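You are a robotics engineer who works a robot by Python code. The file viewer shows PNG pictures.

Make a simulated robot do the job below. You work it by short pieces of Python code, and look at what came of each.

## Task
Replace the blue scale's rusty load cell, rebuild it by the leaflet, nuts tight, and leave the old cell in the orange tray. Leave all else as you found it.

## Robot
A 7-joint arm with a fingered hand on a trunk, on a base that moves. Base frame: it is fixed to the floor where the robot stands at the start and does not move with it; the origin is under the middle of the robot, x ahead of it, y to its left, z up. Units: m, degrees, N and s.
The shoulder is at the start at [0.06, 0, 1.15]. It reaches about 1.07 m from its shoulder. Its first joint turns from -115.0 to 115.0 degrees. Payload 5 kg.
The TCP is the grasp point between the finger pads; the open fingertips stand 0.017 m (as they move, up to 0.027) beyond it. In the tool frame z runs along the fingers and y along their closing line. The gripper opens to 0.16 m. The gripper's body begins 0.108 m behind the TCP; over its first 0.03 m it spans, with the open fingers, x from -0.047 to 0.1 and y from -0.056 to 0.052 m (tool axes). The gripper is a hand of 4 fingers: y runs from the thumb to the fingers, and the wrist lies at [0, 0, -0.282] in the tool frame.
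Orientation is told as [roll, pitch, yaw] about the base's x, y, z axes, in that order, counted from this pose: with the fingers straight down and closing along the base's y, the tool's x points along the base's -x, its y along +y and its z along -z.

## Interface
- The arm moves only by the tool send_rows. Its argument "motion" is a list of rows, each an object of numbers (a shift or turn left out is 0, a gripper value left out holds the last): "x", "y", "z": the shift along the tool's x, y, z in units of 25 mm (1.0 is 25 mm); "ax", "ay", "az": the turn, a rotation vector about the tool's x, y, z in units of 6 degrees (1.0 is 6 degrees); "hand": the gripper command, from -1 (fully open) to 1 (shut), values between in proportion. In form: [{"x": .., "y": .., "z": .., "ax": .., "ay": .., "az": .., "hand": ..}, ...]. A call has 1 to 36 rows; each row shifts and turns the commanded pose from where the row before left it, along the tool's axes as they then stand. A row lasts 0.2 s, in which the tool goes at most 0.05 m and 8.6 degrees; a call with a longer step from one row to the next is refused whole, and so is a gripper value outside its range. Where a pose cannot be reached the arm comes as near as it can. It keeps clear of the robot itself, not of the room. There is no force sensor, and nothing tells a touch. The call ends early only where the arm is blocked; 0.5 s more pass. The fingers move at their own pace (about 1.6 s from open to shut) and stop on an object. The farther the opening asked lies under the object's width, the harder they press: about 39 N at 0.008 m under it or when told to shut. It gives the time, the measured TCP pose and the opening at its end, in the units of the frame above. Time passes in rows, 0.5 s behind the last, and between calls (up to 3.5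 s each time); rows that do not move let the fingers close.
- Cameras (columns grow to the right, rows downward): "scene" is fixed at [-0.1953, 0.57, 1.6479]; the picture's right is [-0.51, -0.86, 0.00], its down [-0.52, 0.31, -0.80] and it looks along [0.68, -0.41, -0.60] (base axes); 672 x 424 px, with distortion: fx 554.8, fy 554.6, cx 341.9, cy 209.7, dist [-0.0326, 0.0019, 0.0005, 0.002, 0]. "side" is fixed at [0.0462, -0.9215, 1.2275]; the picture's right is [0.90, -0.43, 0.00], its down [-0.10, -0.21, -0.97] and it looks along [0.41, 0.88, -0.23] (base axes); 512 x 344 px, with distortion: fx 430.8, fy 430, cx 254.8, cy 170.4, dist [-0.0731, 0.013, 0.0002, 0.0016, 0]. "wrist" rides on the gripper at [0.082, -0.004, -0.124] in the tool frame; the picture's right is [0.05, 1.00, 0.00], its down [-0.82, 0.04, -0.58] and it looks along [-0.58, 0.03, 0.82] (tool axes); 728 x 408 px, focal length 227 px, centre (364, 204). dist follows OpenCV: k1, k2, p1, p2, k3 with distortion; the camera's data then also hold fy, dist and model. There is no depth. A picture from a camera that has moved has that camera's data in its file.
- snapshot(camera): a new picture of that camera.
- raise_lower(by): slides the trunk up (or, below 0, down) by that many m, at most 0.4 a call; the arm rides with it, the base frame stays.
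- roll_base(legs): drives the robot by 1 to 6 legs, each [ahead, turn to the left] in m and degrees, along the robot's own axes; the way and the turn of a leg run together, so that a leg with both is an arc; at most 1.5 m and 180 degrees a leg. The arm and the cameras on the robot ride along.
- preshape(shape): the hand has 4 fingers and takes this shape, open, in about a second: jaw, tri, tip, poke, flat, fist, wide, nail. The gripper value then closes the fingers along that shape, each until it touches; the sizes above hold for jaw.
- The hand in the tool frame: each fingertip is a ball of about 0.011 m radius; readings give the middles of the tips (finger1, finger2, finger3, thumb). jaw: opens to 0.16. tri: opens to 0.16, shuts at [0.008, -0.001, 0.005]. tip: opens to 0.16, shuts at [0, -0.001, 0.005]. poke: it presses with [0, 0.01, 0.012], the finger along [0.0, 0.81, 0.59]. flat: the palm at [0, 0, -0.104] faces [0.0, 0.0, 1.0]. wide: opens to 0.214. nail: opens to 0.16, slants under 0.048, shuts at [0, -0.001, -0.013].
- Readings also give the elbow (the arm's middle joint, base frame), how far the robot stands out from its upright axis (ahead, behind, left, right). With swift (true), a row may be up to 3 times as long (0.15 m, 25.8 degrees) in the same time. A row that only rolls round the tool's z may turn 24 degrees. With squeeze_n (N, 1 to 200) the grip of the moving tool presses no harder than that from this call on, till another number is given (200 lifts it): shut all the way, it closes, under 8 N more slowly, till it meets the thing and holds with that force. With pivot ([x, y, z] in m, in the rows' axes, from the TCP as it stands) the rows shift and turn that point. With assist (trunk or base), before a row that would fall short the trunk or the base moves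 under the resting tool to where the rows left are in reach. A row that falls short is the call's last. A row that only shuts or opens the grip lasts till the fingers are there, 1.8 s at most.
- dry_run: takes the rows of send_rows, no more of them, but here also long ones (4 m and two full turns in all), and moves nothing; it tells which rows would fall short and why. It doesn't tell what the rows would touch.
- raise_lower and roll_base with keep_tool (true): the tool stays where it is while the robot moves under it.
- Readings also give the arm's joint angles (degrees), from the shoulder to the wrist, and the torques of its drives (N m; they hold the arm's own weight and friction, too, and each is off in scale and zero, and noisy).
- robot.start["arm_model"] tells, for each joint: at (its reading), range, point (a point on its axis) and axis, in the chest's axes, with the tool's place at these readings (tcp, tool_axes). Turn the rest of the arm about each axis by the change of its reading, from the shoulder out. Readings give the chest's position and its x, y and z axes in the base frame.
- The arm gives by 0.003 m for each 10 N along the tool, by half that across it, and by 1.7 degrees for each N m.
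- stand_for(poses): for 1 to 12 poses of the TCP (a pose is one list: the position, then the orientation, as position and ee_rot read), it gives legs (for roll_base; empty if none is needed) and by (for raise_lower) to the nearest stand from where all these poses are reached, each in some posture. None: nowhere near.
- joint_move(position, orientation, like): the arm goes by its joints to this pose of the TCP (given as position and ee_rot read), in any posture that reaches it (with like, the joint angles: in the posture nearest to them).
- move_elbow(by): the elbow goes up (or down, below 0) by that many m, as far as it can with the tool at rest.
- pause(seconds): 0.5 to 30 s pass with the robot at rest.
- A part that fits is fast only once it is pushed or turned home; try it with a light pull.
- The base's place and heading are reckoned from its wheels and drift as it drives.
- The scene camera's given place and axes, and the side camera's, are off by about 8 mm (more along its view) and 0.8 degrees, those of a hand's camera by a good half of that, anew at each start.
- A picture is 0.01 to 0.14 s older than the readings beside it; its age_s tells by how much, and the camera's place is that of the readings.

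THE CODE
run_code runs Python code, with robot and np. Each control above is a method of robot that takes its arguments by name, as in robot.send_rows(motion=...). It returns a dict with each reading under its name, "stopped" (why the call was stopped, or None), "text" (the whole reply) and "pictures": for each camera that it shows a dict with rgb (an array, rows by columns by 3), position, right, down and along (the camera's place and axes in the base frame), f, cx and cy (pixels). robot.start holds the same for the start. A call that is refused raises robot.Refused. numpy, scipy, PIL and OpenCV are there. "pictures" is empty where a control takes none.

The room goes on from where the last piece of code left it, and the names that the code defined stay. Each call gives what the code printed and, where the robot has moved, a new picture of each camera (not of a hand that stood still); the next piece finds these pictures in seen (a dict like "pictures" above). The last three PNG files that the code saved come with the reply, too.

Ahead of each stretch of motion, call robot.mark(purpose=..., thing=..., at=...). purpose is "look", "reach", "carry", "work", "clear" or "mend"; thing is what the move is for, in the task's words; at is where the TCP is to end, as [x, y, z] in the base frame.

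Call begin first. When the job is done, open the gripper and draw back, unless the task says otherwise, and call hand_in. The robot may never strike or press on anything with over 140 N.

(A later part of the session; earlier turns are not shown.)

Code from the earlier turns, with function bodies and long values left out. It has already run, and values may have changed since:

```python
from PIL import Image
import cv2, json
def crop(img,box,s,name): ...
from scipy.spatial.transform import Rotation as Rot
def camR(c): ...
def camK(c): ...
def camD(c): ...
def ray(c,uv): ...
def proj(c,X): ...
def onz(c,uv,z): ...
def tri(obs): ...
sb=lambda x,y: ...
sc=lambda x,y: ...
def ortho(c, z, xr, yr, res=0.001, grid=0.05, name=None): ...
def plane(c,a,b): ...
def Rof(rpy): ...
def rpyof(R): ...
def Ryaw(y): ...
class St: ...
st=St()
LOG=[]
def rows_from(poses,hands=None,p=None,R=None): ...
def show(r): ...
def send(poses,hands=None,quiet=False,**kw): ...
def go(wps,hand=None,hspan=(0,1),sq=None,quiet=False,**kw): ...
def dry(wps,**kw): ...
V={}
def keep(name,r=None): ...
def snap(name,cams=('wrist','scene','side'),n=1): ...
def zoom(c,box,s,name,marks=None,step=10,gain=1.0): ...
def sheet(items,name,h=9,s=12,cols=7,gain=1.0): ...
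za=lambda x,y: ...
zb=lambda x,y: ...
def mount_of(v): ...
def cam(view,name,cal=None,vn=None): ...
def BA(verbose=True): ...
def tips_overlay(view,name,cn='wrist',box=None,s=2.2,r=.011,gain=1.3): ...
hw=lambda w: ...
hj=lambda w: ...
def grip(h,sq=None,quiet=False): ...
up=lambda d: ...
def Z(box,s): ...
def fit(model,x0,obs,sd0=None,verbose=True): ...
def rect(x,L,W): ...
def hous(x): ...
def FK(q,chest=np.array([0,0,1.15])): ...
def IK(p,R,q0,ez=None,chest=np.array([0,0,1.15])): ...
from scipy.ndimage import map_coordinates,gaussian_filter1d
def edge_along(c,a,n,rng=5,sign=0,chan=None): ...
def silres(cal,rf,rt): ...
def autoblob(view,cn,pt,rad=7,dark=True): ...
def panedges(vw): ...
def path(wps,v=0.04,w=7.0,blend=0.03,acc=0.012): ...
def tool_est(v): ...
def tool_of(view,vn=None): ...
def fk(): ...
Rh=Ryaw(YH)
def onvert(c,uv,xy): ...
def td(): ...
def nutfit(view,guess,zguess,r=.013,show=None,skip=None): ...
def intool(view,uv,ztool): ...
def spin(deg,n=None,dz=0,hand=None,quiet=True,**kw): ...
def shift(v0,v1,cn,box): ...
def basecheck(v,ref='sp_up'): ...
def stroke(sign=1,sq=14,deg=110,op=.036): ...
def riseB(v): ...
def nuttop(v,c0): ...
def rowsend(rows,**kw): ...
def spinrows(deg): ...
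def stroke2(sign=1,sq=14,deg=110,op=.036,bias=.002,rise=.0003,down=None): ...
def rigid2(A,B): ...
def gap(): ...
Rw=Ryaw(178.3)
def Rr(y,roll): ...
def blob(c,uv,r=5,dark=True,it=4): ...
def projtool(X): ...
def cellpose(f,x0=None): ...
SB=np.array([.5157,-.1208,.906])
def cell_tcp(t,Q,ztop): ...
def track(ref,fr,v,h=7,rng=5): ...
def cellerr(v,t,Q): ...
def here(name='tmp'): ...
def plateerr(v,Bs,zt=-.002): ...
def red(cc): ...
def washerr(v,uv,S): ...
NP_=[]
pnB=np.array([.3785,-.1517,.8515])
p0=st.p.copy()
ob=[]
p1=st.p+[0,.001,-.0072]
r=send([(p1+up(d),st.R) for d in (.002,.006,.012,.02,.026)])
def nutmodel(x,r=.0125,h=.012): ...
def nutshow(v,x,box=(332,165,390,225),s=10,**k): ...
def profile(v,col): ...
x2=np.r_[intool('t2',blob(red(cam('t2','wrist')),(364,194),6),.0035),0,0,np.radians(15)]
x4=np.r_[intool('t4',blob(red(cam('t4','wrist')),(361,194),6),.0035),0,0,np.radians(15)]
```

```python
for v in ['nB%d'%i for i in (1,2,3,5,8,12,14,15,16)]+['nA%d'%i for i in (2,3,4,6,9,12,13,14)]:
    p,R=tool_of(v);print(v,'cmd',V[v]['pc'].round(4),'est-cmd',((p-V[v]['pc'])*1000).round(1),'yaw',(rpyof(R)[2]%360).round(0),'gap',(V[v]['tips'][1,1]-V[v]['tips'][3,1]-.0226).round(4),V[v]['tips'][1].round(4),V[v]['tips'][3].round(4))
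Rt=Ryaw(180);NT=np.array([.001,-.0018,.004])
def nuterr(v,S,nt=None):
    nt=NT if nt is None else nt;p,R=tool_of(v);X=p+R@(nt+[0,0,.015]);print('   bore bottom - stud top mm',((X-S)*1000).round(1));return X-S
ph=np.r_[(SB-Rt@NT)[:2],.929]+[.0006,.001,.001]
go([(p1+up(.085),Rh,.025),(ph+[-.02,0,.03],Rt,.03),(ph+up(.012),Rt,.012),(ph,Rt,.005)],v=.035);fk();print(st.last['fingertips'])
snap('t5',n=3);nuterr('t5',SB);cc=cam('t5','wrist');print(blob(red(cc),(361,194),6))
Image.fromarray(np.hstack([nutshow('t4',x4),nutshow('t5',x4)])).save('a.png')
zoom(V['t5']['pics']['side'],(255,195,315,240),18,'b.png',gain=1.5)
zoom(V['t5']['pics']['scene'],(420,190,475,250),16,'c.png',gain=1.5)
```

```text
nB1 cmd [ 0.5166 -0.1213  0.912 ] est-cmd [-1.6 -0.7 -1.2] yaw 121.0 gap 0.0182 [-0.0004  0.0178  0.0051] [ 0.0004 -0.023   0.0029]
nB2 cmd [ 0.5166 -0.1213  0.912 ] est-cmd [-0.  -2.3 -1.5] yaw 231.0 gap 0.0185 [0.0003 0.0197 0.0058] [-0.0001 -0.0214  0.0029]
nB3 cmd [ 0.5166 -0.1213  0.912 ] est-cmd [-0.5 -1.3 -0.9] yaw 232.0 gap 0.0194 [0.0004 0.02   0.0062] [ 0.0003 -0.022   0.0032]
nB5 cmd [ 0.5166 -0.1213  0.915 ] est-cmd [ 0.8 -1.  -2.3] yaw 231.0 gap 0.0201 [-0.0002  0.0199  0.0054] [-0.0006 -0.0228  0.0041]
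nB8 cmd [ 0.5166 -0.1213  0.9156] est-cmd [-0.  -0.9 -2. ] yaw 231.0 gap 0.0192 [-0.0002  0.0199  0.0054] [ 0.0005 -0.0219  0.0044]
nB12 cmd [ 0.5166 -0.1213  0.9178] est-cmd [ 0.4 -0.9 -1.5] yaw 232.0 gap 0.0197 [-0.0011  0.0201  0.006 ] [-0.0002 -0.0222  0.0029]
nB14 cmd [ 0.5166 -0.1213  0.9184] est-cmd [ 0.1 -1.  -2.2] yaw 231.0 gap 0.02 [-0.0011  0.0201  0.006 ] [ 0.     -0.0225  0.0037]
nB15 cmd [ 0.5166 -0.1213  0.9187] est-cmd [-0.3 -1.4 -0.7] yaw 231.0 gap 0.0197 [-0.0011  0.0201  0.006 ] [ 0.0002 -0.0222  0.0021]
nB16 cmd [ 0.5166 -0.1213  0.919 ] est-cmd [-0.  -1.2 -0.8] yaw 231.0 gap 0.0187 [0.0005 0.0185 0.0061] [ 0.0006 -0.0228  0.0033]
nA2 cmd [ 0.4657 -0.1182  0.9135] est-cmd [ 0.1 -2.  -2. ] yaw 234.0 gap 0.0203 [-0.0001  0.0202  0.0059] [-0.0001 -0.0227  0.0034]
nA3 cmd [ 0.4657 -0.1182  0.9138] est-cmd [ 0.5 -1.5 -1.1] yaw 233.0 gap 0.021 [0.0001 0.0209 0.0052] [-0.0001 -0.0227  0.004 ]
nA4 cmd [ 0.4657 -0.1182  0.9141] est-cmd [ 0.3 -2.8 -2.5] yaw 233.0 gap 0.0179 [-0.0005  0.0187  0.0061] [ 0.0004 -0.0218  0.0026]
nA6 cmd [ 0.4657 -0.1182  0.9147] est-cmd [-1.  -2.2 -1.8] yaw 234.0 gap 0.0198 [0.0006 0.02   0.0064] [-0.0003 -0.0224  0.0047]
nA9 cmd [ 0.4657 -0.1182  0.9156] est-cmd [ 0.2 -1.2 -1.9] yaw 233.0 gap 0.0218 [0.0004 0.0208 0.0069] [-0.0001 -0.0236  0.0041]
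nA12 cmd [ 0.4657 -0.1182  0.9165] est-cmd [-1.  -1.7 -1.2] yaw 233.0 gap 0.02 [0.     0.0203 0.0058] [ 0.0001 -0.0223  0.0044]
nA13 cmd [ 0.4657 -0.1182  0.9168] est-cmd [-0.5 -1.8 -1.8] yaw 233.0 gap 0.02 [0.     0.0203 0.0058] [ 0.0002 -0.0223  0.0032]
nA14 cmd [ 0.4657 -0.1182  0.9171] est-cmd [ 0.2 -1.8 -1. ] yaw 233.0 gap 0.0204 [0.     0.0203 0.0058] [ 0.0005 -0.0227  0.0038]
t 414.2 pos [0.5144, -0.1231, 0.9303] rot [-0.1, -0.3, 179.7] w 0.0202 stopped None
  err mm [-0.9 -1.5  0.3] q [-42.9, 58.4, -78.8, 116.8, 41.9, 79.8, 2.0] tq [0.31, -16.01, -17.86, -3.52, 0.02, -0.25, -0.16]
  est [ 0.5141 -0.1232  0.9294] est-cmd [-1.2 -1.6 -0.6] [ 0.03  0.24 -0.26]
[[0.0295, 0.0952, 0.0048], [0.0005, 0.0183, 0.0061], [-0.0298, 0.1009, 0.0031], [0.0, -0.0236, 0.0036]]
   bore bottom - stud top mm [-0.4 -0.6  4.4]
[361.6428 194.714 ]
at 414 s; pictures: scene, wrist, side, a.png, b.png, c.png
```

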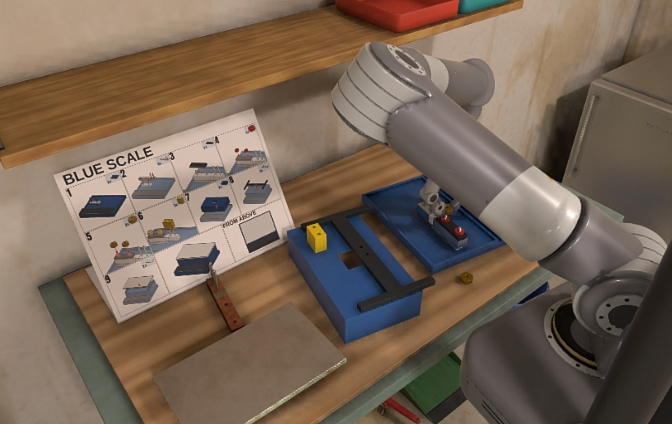

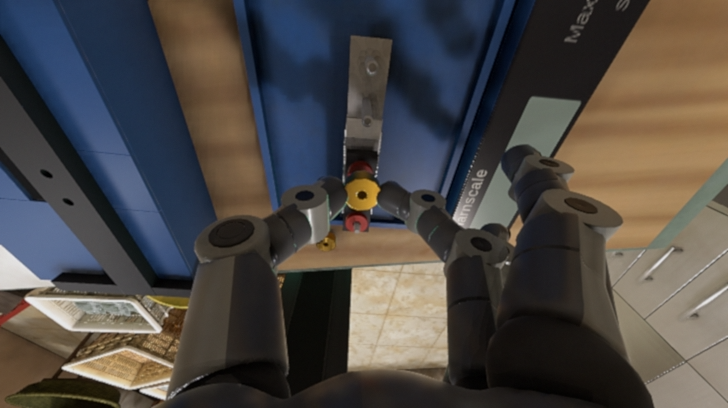

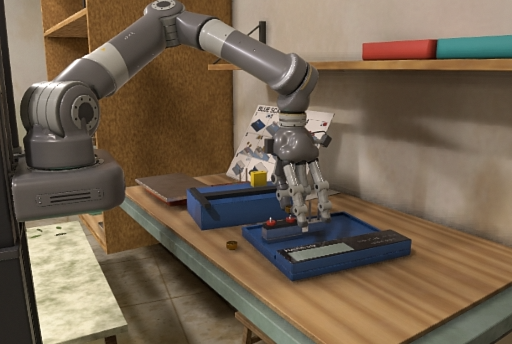

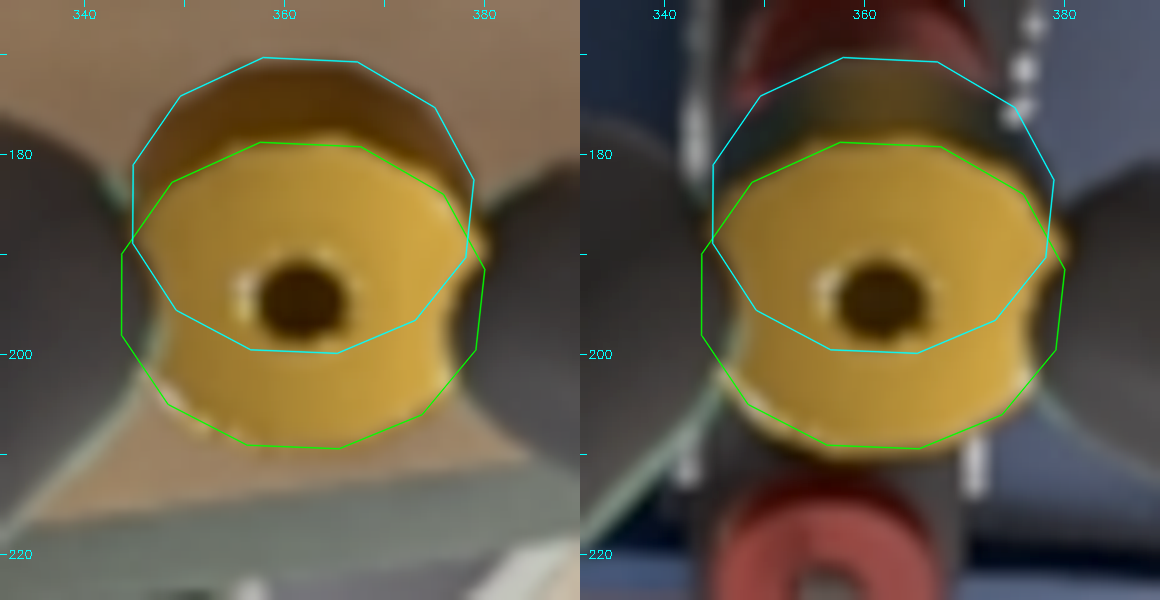

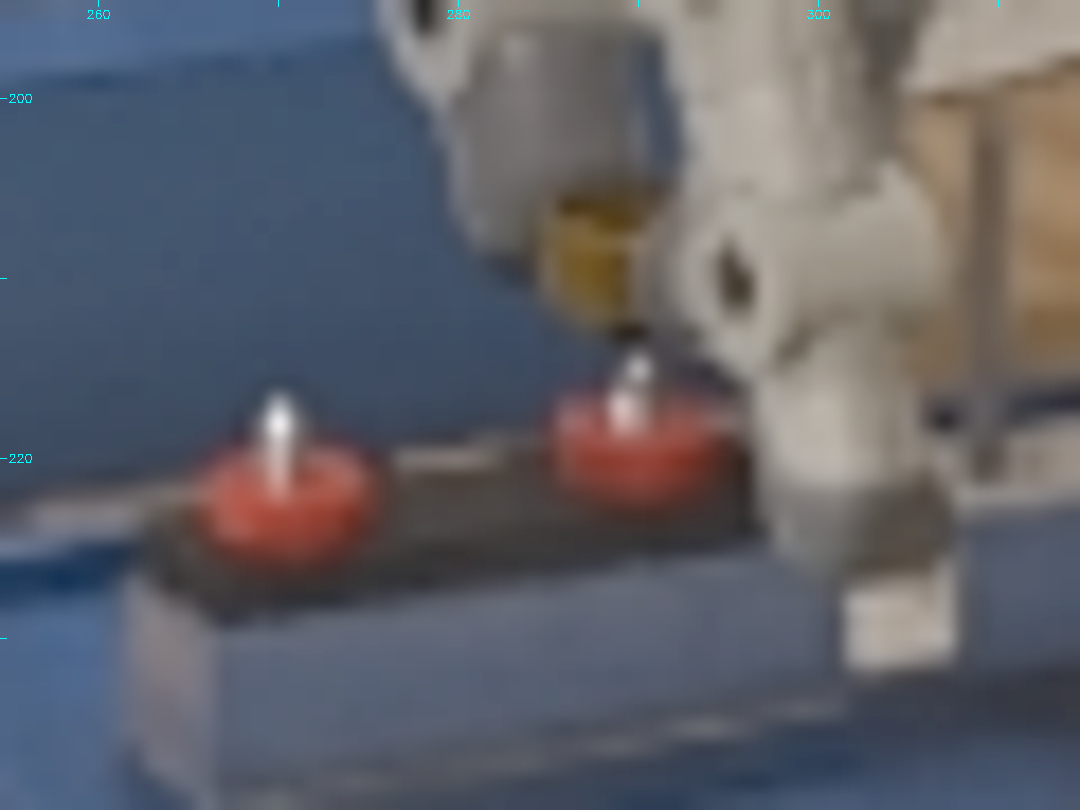

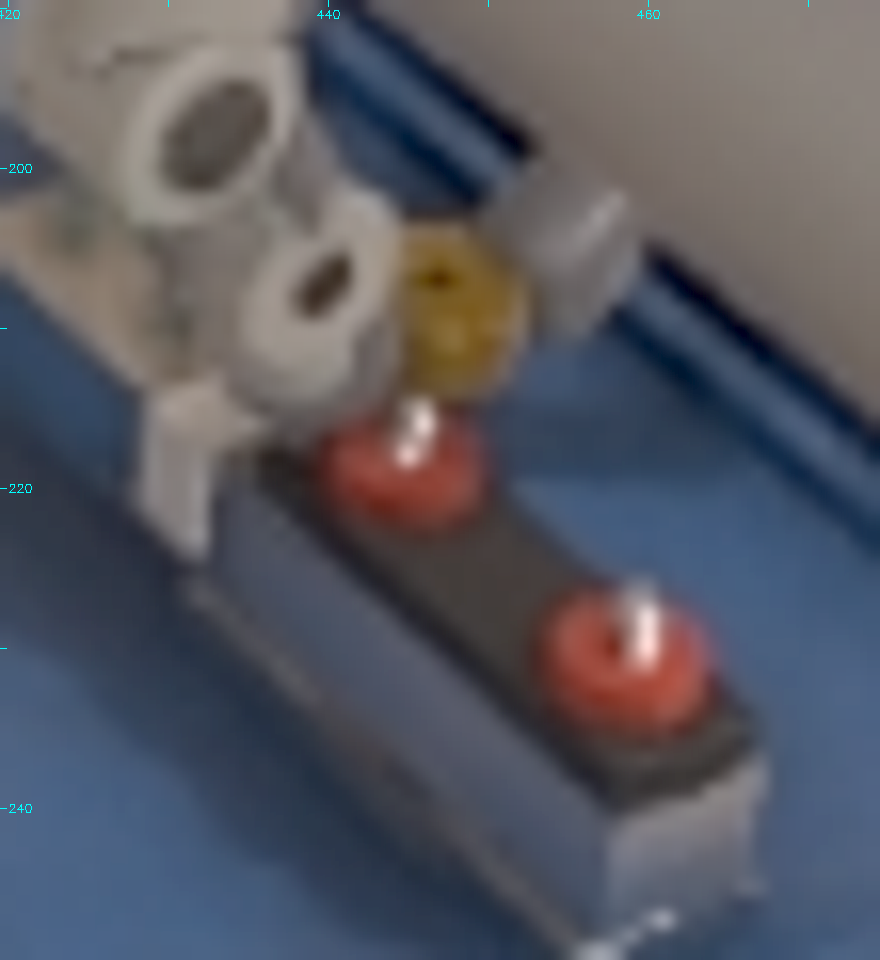

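```python
p0=st.p+[.0004,.0002,0]
r=send([(p0+up(-d),Rt) for d in (.001,.003,.005,.007,.0085)]);fk();print(r['fingertips'])
snap('t6',n=3);nuterr('t6',SB);cc=cam('t6','wrist');print(blob(red(cc),(361,194),6))
Image.fromarray(np.hstack([nutshow('t5',x4),nutshow('t6',x4)])).save('a.png')
zoom(V['t6']['pics']['side'],(255,195,315,240),18,'b.png',gain=1.5)
```

```text
t 415.3 pos [0.5136, -0.122, 0.9199] rot [0.1, -0.3, 179.8] w 0.0202 stopped None
  err mm [-2.1 -0.6 -1.6] q [-42.6, 59.1, -77.9, 117.0, 43.2, 79.1, 1.8] tq [0.61, -17.19, -17.96, -4.2, 0.31, -0.46, -0.08]
  est [ 0.5136 -0.1221  0.9197] est-cmd [-2.1 -0.7 -1.8] [-0.05  0.26 -0.18]
[[0.0295, 0.0952, 0.0048], [0.0005, 0.0183, 0.0061], [-0.0298, 0.1009, 0.0031], [0.0003, -0.0237, 0.0037]]
   bore bottom - stud top mm [-0.8  0.4 -5.4]
[361.4476 195.0084]
at 415 s; pictures: scene, wrist, side, a.png, b.png
```

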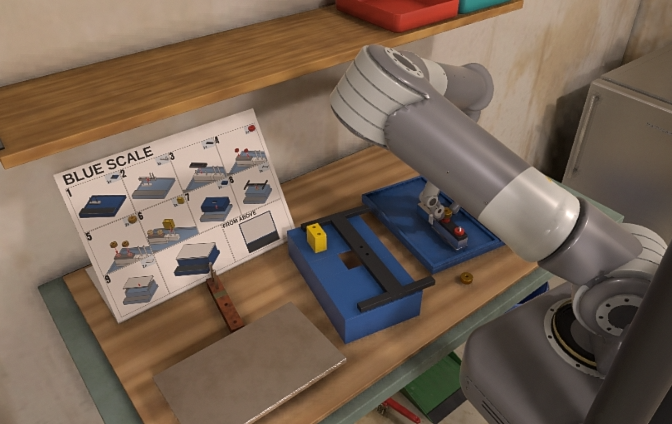

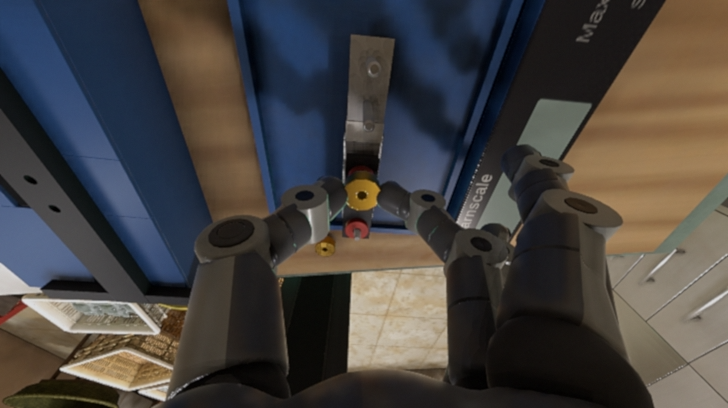

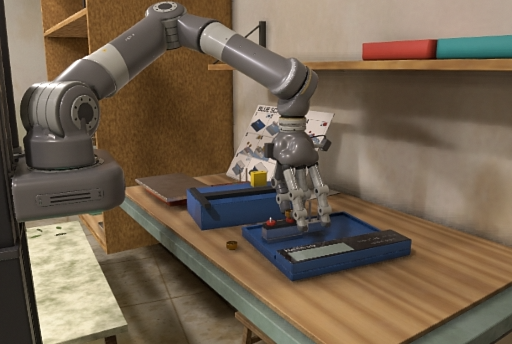

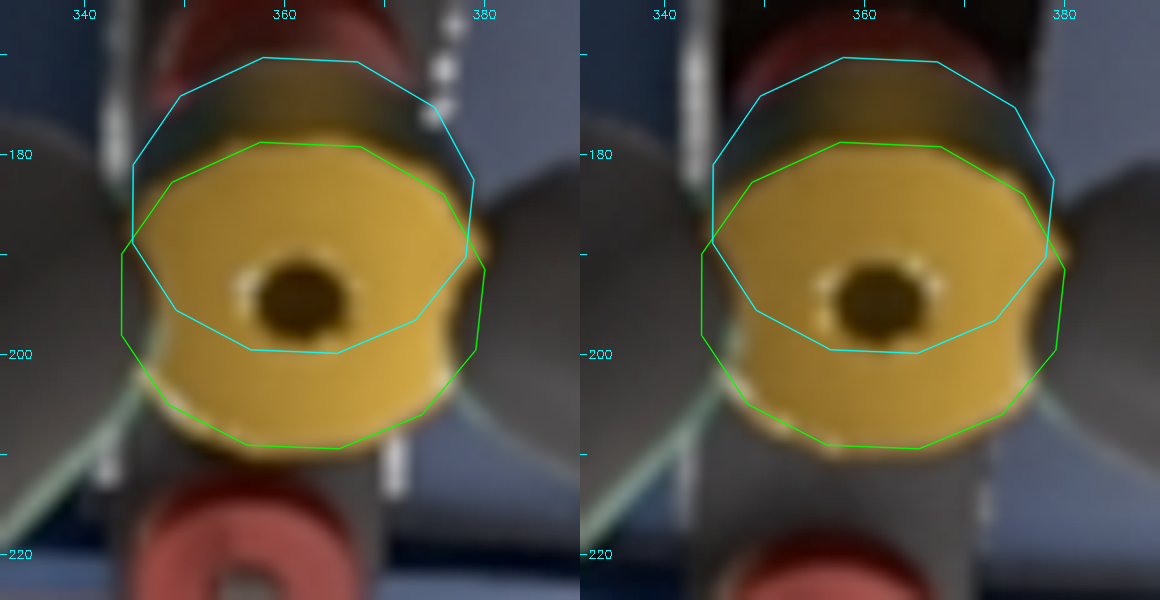

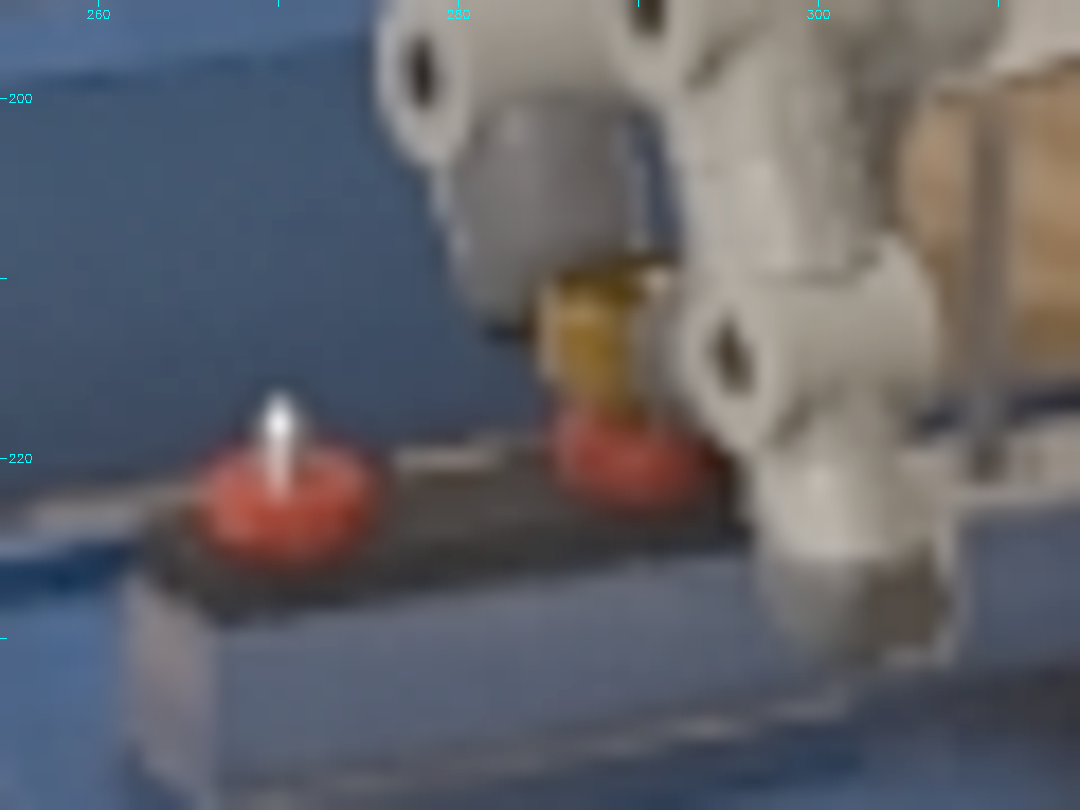

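```python
robot.mark(purpose='work',thing='first brass nut (screw on)',at=[.516,-.121,.911])
go([(st.p+[.0003,-.0002,-.004],Rt,.002)]);fk()
def axpose(S,y,z,nt=NT,b=(.0010,.0009)):
    R=Ryaw(y);return np.r_[(S-R@nt)[:2]+b,z],R
z0=st.p[2]
ps=[axpose(SB,180-59*(1-np.cos(np.pi*k/11))/2,z0-.0004*k/11) for k in range(1,12)]
send(ps);fk();print(st.last['fingertips'])
snap('t7',n=3);nuterr('t7',SB);cc=cam('t7','wrist');print(blob(red(cc),(361,194),6));basecheck('t7','w7')
Image.fromarray(np.hstack([nutshow('t6',x4),nutshow('t7',x4)])).save('a.png')
Image.fromarray(np.vstack([zoom(V[v]['pics']['side'],(260,198,320,228),18,None,gain=1.5) for v in ('nB1','t7')])).save('b.png')
print([(v,nuttop(v,290).round(2)) for v in ('nB0','nB1','nB2','nB8','nB14','nB15','nB16','t6','t7')])
```

```text
t 416.1 pos [0.5144, -0.123, 0.92] rot [0.1, -0.1, 179.7] w 0.0202 stopped None
  err mm [-1.6 -1.4  2.5] q [-42.6, 59.2, -77.8, 117.1, 43.6, 78.8, 1.8] tq [1.11, -14.12, -13.31, -3.09, 0.33, -0.43, -0.14]
  est [ 0.5146 -0.1227  0.9189] est-cmd [-1.4 -1.1  1.4] [-0.1   0.08 -0.25]
t 418.6 pos [0.5144, -0.1209, 0.9193] rot [-0.1, 0.3, 120.8] w 0.0206 stopped None
  err mm [-0.2421 -0.9301  2.2   ] q [-45.0, 72.0, -86.5, 117.7, 47.5, 94.0, 50.2] tq [1.52, -14.88, -16.18, -1.37, -0.05, -0.72, -0.01]
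  est [ 0.5147 -0.1207  0.9191] est-cmd [ 0.1 -0.7  2. ] [-0.14 -0.28 -0.17]
[[0.0295, 0.0952, 0.0048], [0.0, 0.0178, 0.0047], [-0.0298, 0.1009, 0.0031], [0.0003, -0.0237, 0.0037]]
   bore bottom - stud top mm [ 0.9  0.2 -6. ]
[361.0745 196.2191]
  base shift px side (array([-0.03, -0.02]), 0.986) (array([-0.02, -0.  ]), 0.995) scene (array([-0.04,  0.02]), 0.995)
[('nB0', np.float64(210.74)), ('nB1', np.float64(227.06)), ('nB2', np.float64(209.87)), ('nB8', np.float64(209.13)), ('nB14', np.float64(208.21)), ('nB15', np.float64(208.19)), ('nB16', np.float64(207.22)), ('t6', np.float64(198.74)), ('t7', np.float64(196.71))]
at 419 s; pictures: scene, wrist, side, a.png, b.png
```

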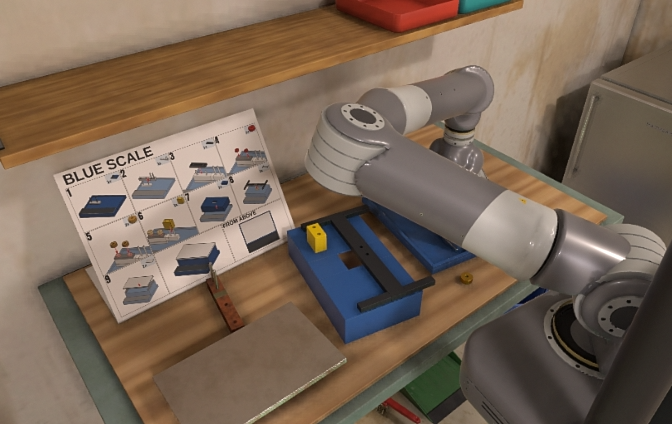

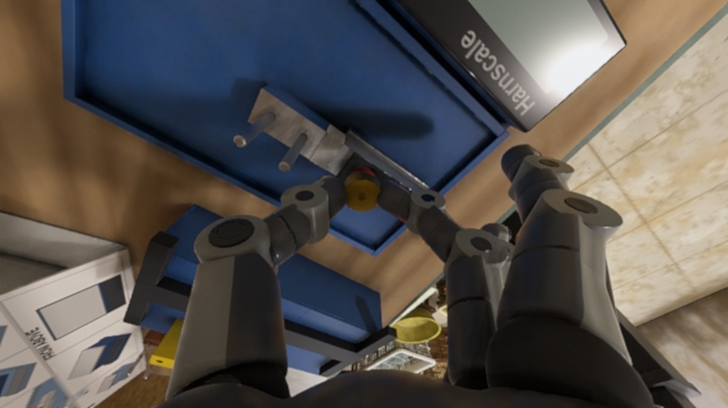

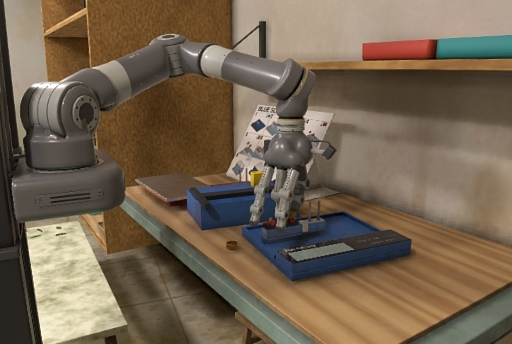

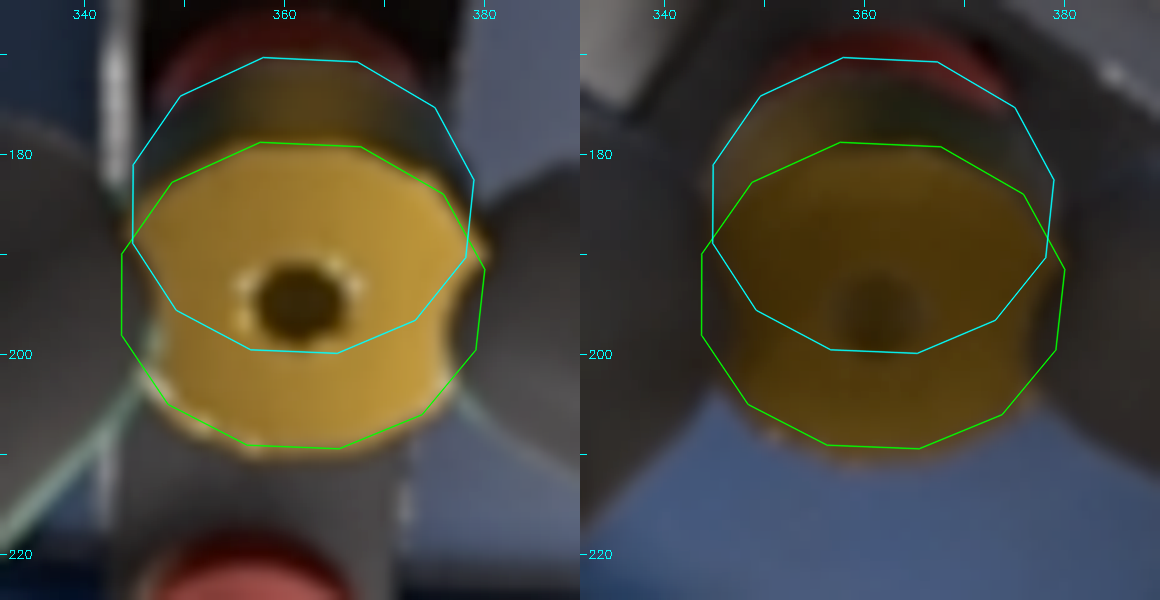

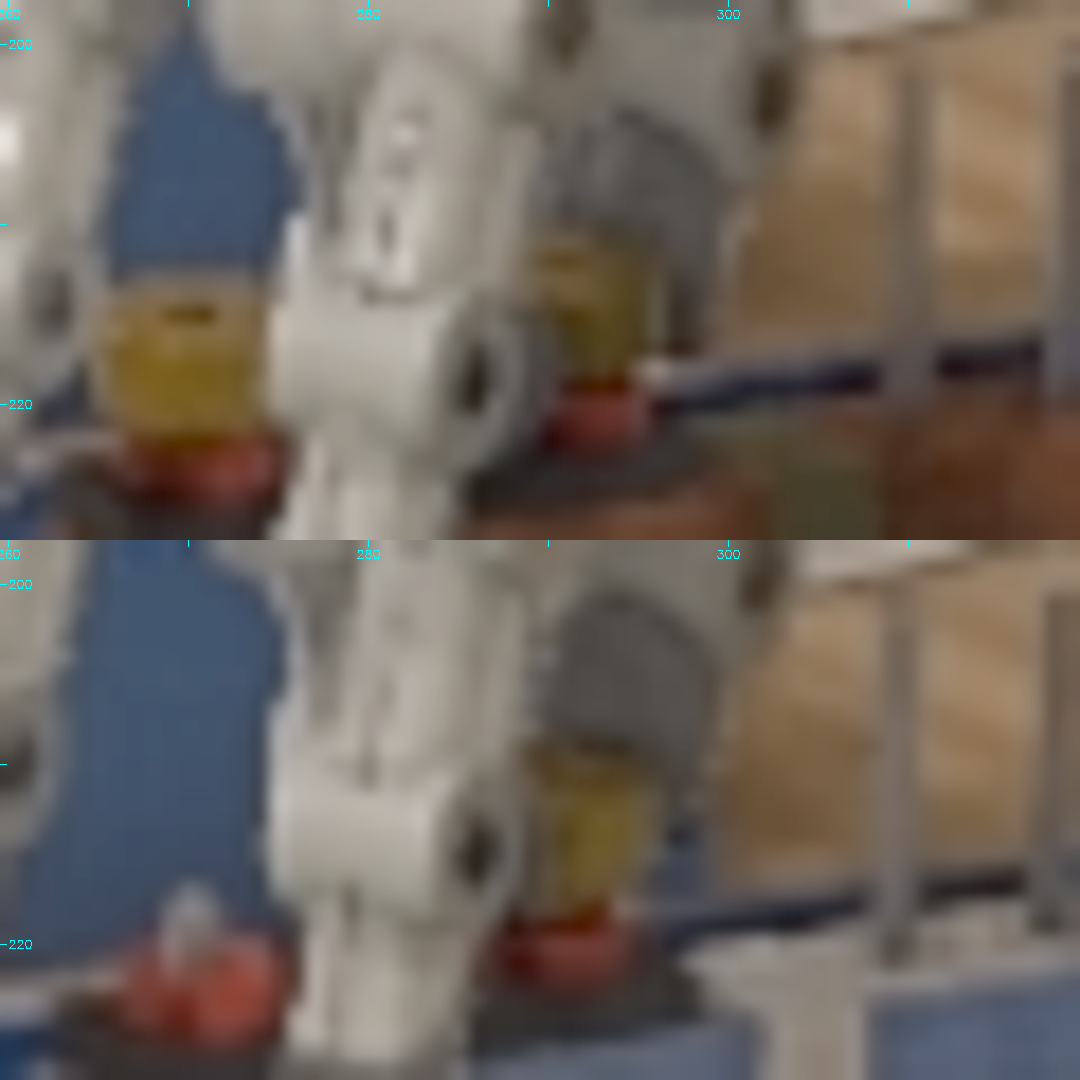

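```python
def torow(p):
    d=st.R.T@(np.array(p)-st.p)/.025;return dict(x=float(d[0]),y=float(d[1]),z=float(d[2]))
cB=np.r_[SB[:2]+[.0006,0],.9155]
rowsend([dict(hand=hj(.036)),torow(cB)]+spinrows(110),squeeze_n=14);fk()
snap('tB0',n=2)
grip(1,14);fk()
snap('tB1',n=3);cc=cam('tB1','wrist');print([blob(red(cam(v,'wrist')),(361,198),6) for v in ('tB0','tB1')],nuttop('tB1',290))
Image.fromarray(np.hstack([zoom(cam(v,'wrist'),(325,165,400,230),8,None,gain=1.4) for v in ('tB0','tB1')])).save('a.png')
Image.fromarray(np.vstack([zoom(V[v]['pics']['side'],(260,198,320,228),18,None,gain=1.5) for v in ('nB14','tB1')])).save('b.png')
```

```text
est [ 0.5148 -0.122   0.9144] est-cmd [-1.5 -1.2 -1.1] [0.06 0.12 0.16]
t 422.6 pos [0.5164, -0.1225, 0.9142] rot [-0.3, -0.1, -129.2] w 0.0233 stopped None
  err mm [ 0.1 -1.7 -1.3] q [-38.1, 48.8, -68.0, 117.1, 38.4, 66.5, -39.3] tq [0.9, -16.28, -14.09, -4.25, 0.27, -0.09, -0.11]
  tips [[0.03, 0.1193, -0.0095], [0.0003, 0.0197, 0.0054], [-0.0301, 0.1194, -0.0094], [0.0002, -0.0238, 0.0031]]
  est [ 0.5156 -0.1221  0.9142] est-cmd [-0.7 -1.3 -1.3] [ 0.07  0.23 -0.17]
[array([362.9307, 198.8242]), array([362.9551, 199.5531])] 208.16995611786842
at 423 s; pictures: scene, wrist, side, a.png, b.png
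```

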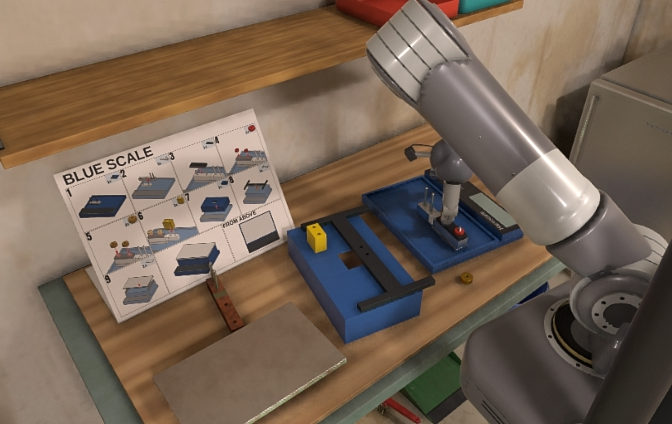

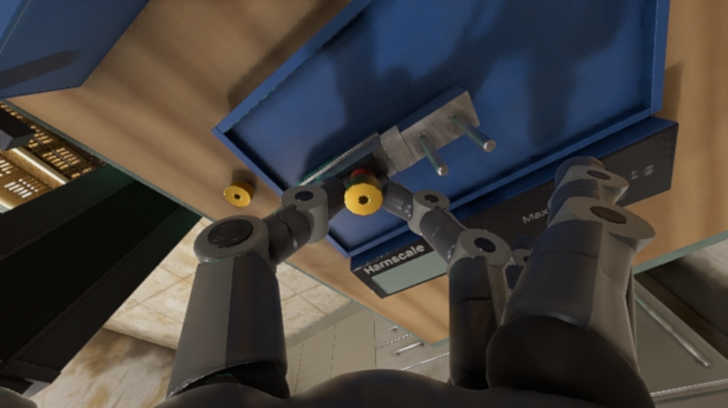

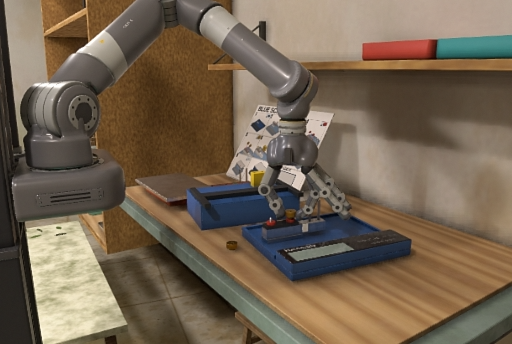

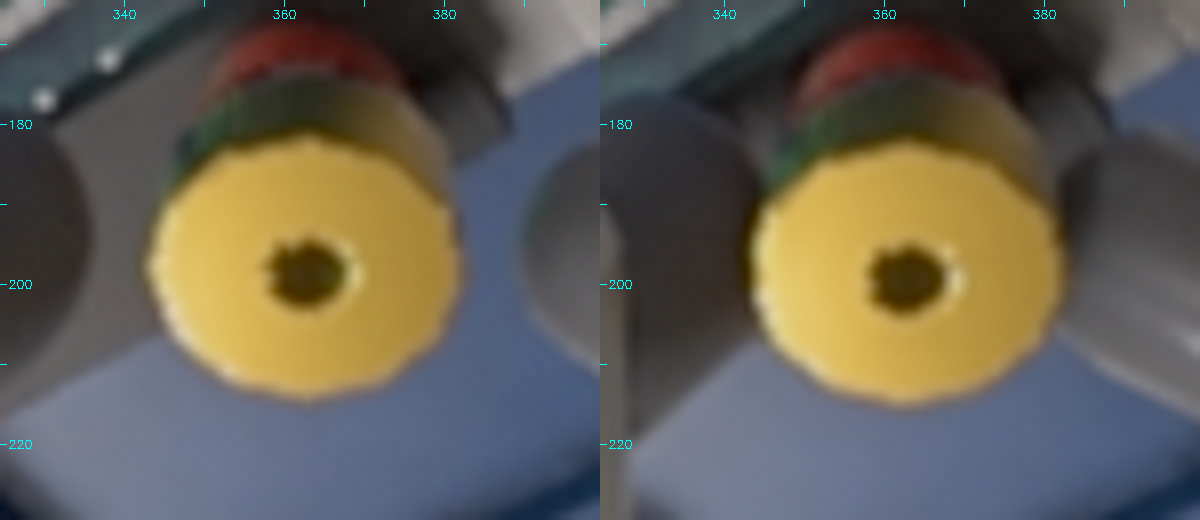

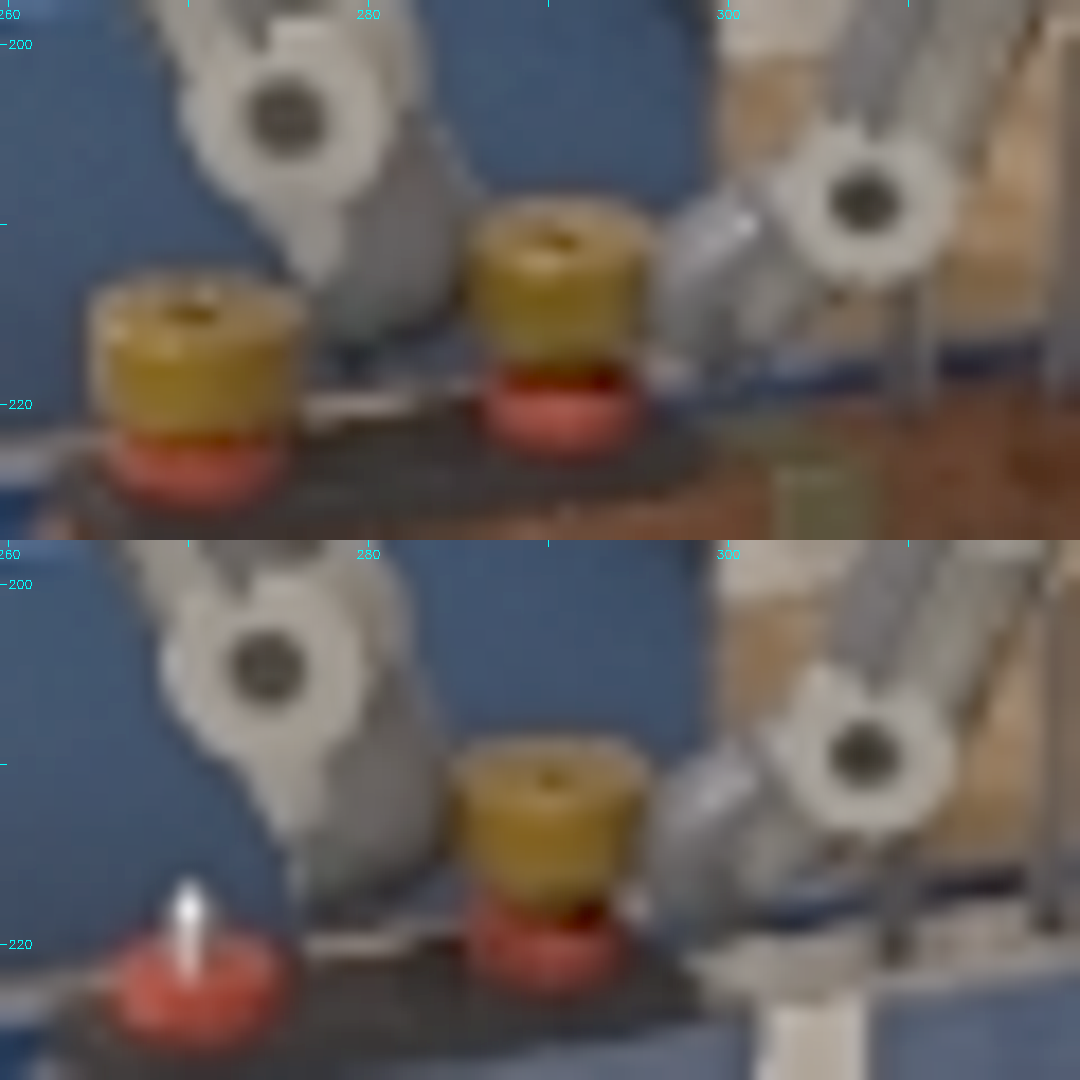

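```python
def cycle(name,col,push=.0015,desc=.0003,sq=14,deg=110,close=True):
    rows=([dict(z=push/.025)] if push else [])+spinrows(-deg)
    r=rowsend(rows,squeeze_n=sq);g=gap();tq=r['joint torques'];rot=r['ee_rot'];here();e=(tool_of('tmp')[0]-st.p)*1000
    dz=desc-push
    rowsend([dict(hand=hj(.036))]+([dict(z=dz/.025)] if abs(dz)>1e-5 else [])+spinrows(deg)+([dict(hand=1.0)] if close else []))
    snap(name,n=3);uv=blob(red(cam(name,'wrist')),(362,199),6)
    sh=shift('w7',name,'side',(282,255,312,284))[0]
    print(name,'end: gap %.4f'%g,'yaw',rot[2],'tq7',tq[6],'e',e.round(1),'| top row %.2f'%nuttop(name,col),'hole',uv.round(1),'gap %.4f'%gap(),'z',st.p[2].round(4),'base',sh)
    assert g>.014 and np.abs(sh).max()<.4
for i in (2,3,4): cycle('tB%d'%i,290)
Image.fromarray(np.vstack([zoom(V[v]['pics']['side'],(270,200,310,226),18,None,gain=1.5) for v in ('tB1','tB4')])).save('b.png')
```

```text
tB2 end: gap 0.0188 yaw 120.5 tq7 -0.13 e [-0.9 -0.7 -1.1] | top row 208.23 hole [364.  198.7] gap 0.0207 z 0.9152 base [-0.01 -0.02]
tB3 end: gap 0.0198 yaw 120.8 tq7 0.0 e [-1.1  0.8 -0.1] | top row 208.36 hole [362.7 200. ] gap 0.0203 z 0.9149 base [0.   0.01]
tB4 end: gap 0.0203 yaw 120.6 tq7 -0.03 e [-1.4 -0.  -0.2] | top row 208.56 hole [363.5 200.6] gap 0.0216 z 0.9146 base [ 0.01 -0.01]
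at 441 s; pictures: scene, wrist, side, b.png
```

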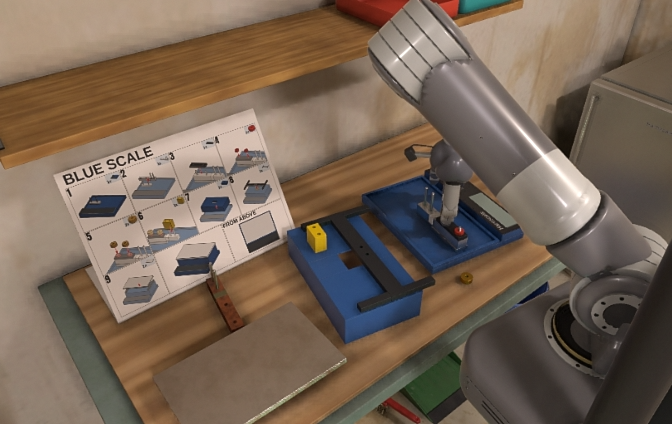

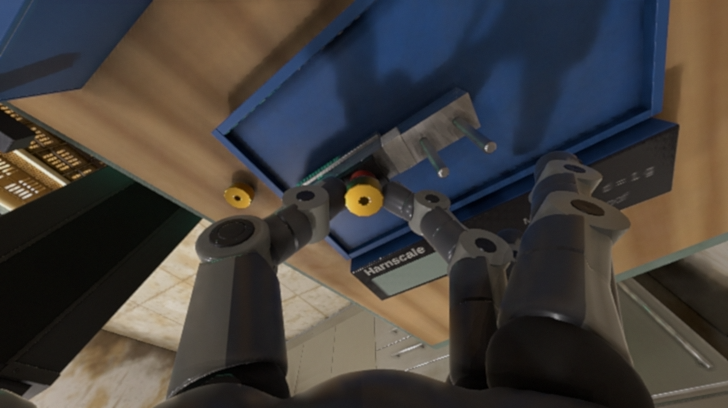

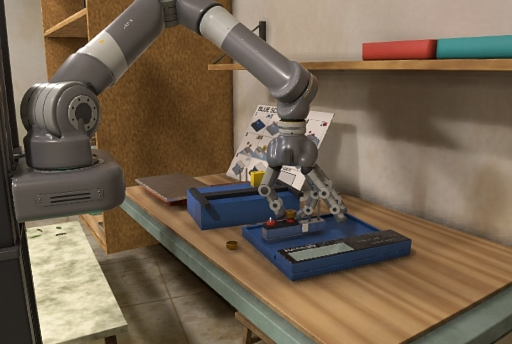

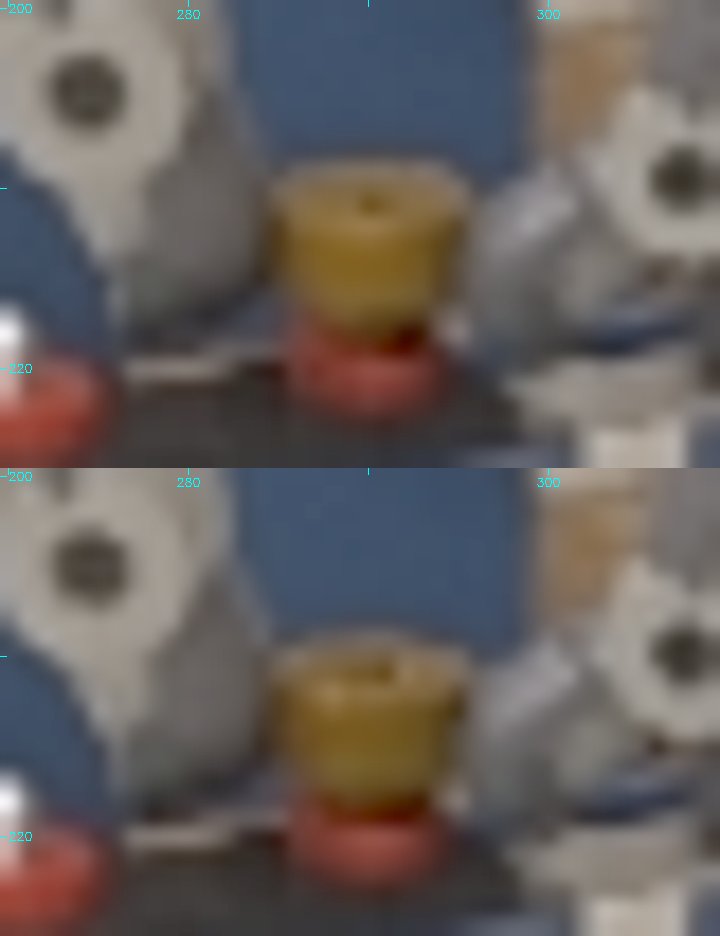

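```python
for i in range(5,12): cycle('tB%d'%i,290,push=.0003,desc=.0003)
Image.fromarray(np.vstack([zoom(V[v]['pics']['side'],(270,200,310,226),18,None,gain=1.5) for v in ('nB2','tB11')])).save('b.png')
print([(v,nuttop(v,290).round(2)) for v in ['nB%d'%i for i in range(2,16)]])
for i,r in enumerate(LOG):
    if 92<r['clock']<112 or 188<r['clock']<235: print(i,r['clock'],r['ee_rot'][2],r['gripper_width'],r['joint torques'][6])
```

```text
tB5 end: gap 0.0176 yaw 120.8 tq7 -0.04 e [-0.4 -1.1 -1. ] | top row 208.68 hole [363.4 200.3] gap 0.0209 z 0.9143 base [ 0.02 -0.01]
tB6 end: gap 0.0209 yaw 120.4 tq7 -0.03 e [-0.4 -0.3 -0.6] | top row 208.76 hole [363.4 200.2] gap 0.0188 z 0.914 base [ 0.03 -0.01]
tB7 end: gap 0.0188 yaw 120.7 tq7 -0.02 e [-0.8  0.2 -0.7] | top row 208.99 hole [364.3 200.3] gap 0.0210 z 0.9137 base [0.04 0.  ]
tB8 end: gap 0.0193 yaw 120.5 tq7 -0.02 e [-0.6  0.1 -1.5] | top row 209.09 hole [364.  200.3] gap 0.0223 z 0.9134 base [ 0.01 -0.02]
tB9 end: gap 0.0223 yaw 120.6 tq7 0.05 e [-0.3  0.8 -1. ] | top row 209.18 hole [364.  199.3] gap 0.0186 z 0.9131 base [ 0.05 -0.  ]
tB10 end: gap 0.0186 yaw 120.5 tq7 -0.14 e [-0.5  0.  -0.3] | top row 209.27 hole [364.  200.4] gap 0.0208 z 0.9128 base [ 0.02 -0.  ]
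tB11 end: gap 0.0197 yaw 120.5 tq7 0.05 e [-0.1  0.3  1. ] | top row 209.43 hole [363.  198.7] gap 0.0195 z 0.9125 base [0.01 0.01]
[('nB2', np.float64(209.87)), ('nB3', np.float64(209.63)), ('nB4', np.float64(209.47)), ('nB5', np.float64(209.54)), ('nB6', np.float64(209.36)), ('nB7', np.float64(209.3)), ('nB8', np.float64(209.13)), ('nB9', np.float64(209.04)), ('nB10', np.float64(208.83)), ('nB11', np.float64(208.76)), ('nB12', np.float64(208.58)), ('nB13', np.float64(208.48)), ('nB14', np.float64(208.21)), ('nB15', np.float64(208.19))]
45 93.2 120.7 0.0395 -0.07
46 94.3 120.9 0.0395 -0.15
47 96.6 120.8 0.0222 -0.12
48 98.3 -128.7 0.0212 -0.04
49 101.0 120.6 0.0349 -0.15
50 103.7 -128.4 0.0215 -0.03
51 106.4 120.7 0.0366 -0.07
52 109.2 -128.6 0.0211 -0.1
53 109.8 -128.8 0.021 -0.02
71 188.8 -129.2 0.038 -0.01
72 190.0 -138.9 0.0384 -0.16
73 191.7 -139.0 0.0215 -0.09
74 193.7 -139.1 0.021 -0.01
75 194.7 -139.1 0.021 -0.02
76 195.7 -139.2 0.0198 -0.04
77 201.0 -126.4 0.0181 -0.08
78 206.4 -126.6 0.0222 -0.03
79 212.1 -127.1 0.021 -0.11
80 217.6 -126.6 0.0191 -0.15
81 223.1 -126.4 0.0197 -0.07
82 228.6 -127.0 0.0189 -0.1
83 233.6 -126.7 0.0209 -0.16
at 483 s; pictures: scene, wrist, side, b.png
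```

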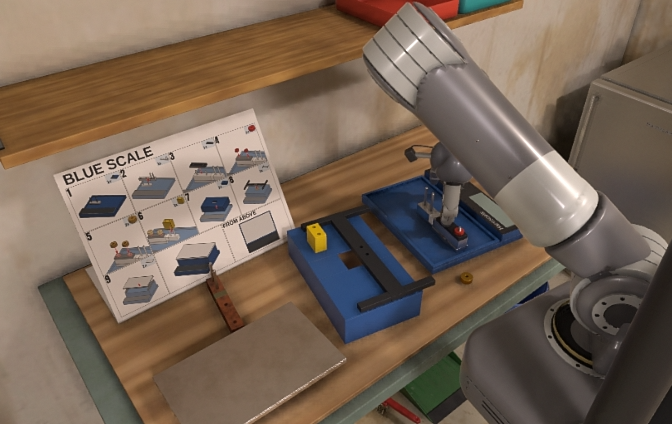

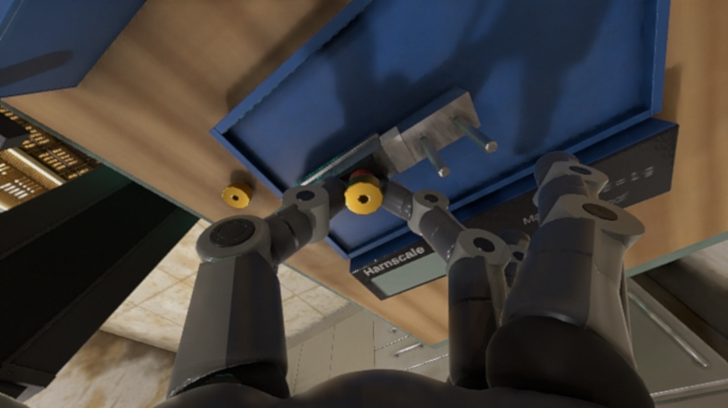

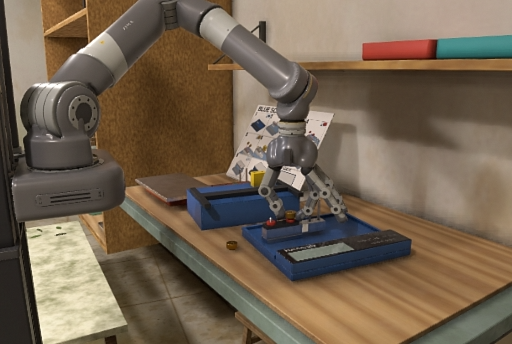

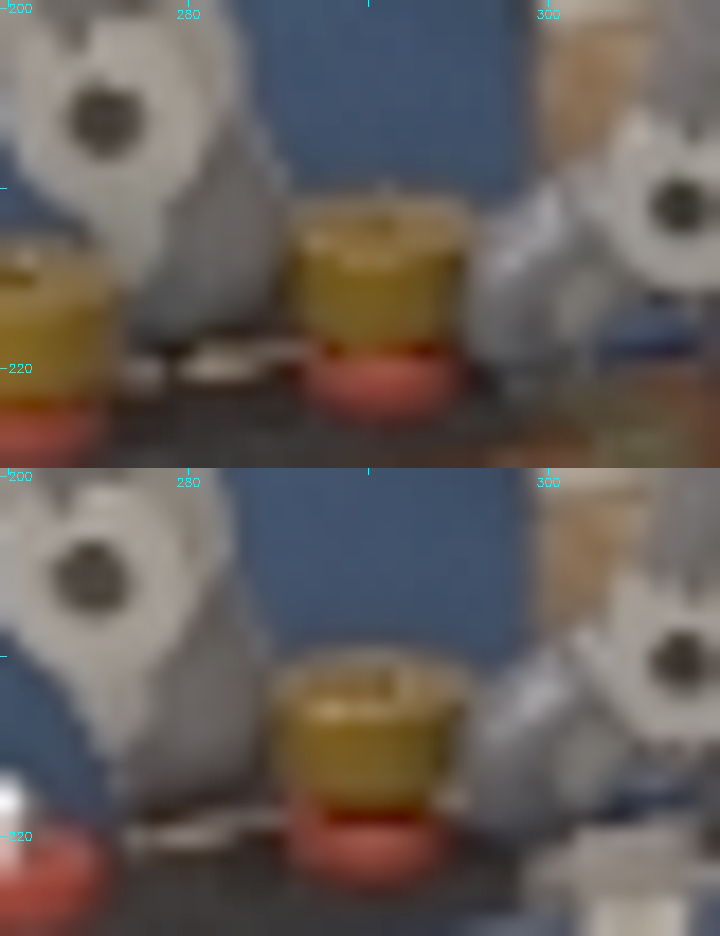

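```python
for i in range(12,14): cycle('tB%d'%i,290,push=.0003,desc=.0003)
def nutang(v,zt=0.0):
    """phase of the 12-gon (deg mod 30) in the base frame, from the top face's rim"""
    cc=cam(v,'wrist');uv=blob(red(cc),(362.5,199.5),6);c0=intool(v,uv,zt);im=cc['rgb'].astype('f');g=im[...,0]-im[...,2]*.8
    th=np.radians(np.arange(0,360,2.));rr=np.arange(.0095,.0155,.0001);out=[]
    for t in th:
        P=projtool(c0+np.c_[rr*np.cos(t),rr*np.sin(t),0*rr]);pr=map_coordinates(g,[P[:,1],P[:,0]],order=3);d=-gaussian_filter1d(pr,3,order=1);i=d.argmax();lo,hi=max(i-8,0),i+9;w=np.clip(d[lo:hi]-.5*d[i],0,None);out.append(rr[lo:hi]@w/w.sum())
    out=np.array(out);A=np.c_[np.ones_like(th),np.cos(th),np.sin(th),np.cos(2*th),np.sin(2*th),np.cos(3*th),np.sin(3*th),np.cos(12*th),np.sin(12*th)];w=np.ones_like(th)
    for it in range(6):
        k=np.linalg.lstsq(A*w[:,None],out*w,rcond=None)[0];w=1/np.sqrt(1+((A@k-out)/.0002)**2)
    ph=np.degrees(np.arctan2(k[-1],k[-2]))/12;yaw=rpyof(tool_of(v)[1])[2]
    return round(float(ph%30),1),round(float((yaw-ph)%30),1),round(float(np.hypot(*k[-2:])*1000),2)
print([(v,nutang(v)) for v in ['tB%d'%i for i in range(0,14)]])
```

```text
tB12 end: gap 0.0195 yaw 120.8 tq7 -0.04 e [-1.4 -0.  -0.1] | top row 209.46 hole [363.8 199.9] gap 0.0201 z 0.9122 base [ 0.01 -0.01]
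tB13 end: gap 0.0201 yaw 120.6 tq7 -0.03 e [-1.2 -0.5 -0.3] | top row 209.63 hole [363.3 200.3] gap 0.0197 z 0.9119 base [0.01 0.01]
[('tB0', (27.1, 24.1, 0.15)), ('tB1', (26.8, 24.0, 0.15)), ('tB2', (2.8, 18.0, 0.15)), ('tB3', (24.4, 26.2, 0.16)), ('tB4', (12.5, 8.3, 0.15)), ('tB5', (16.6, 4.2, 0.13)), ('tB6', (6.7, 14.2, 0.13)), ('tB7', (26.9, 24.1, 0.13)), ('tB8', (2.8, 18.0, 0.14)), ('tB9', (24.3, 26.4, 0.15)), ('tB10', (11.6, 9.0, 0.15)), ('tB11', (16.3, 4.7, 0.15)), ('tB12', (2.7, 17.9, 0.17)), ('tB13', (22.0, 28.8, 0.13))]
at 495 s; pictures: scene, wrist, side
```

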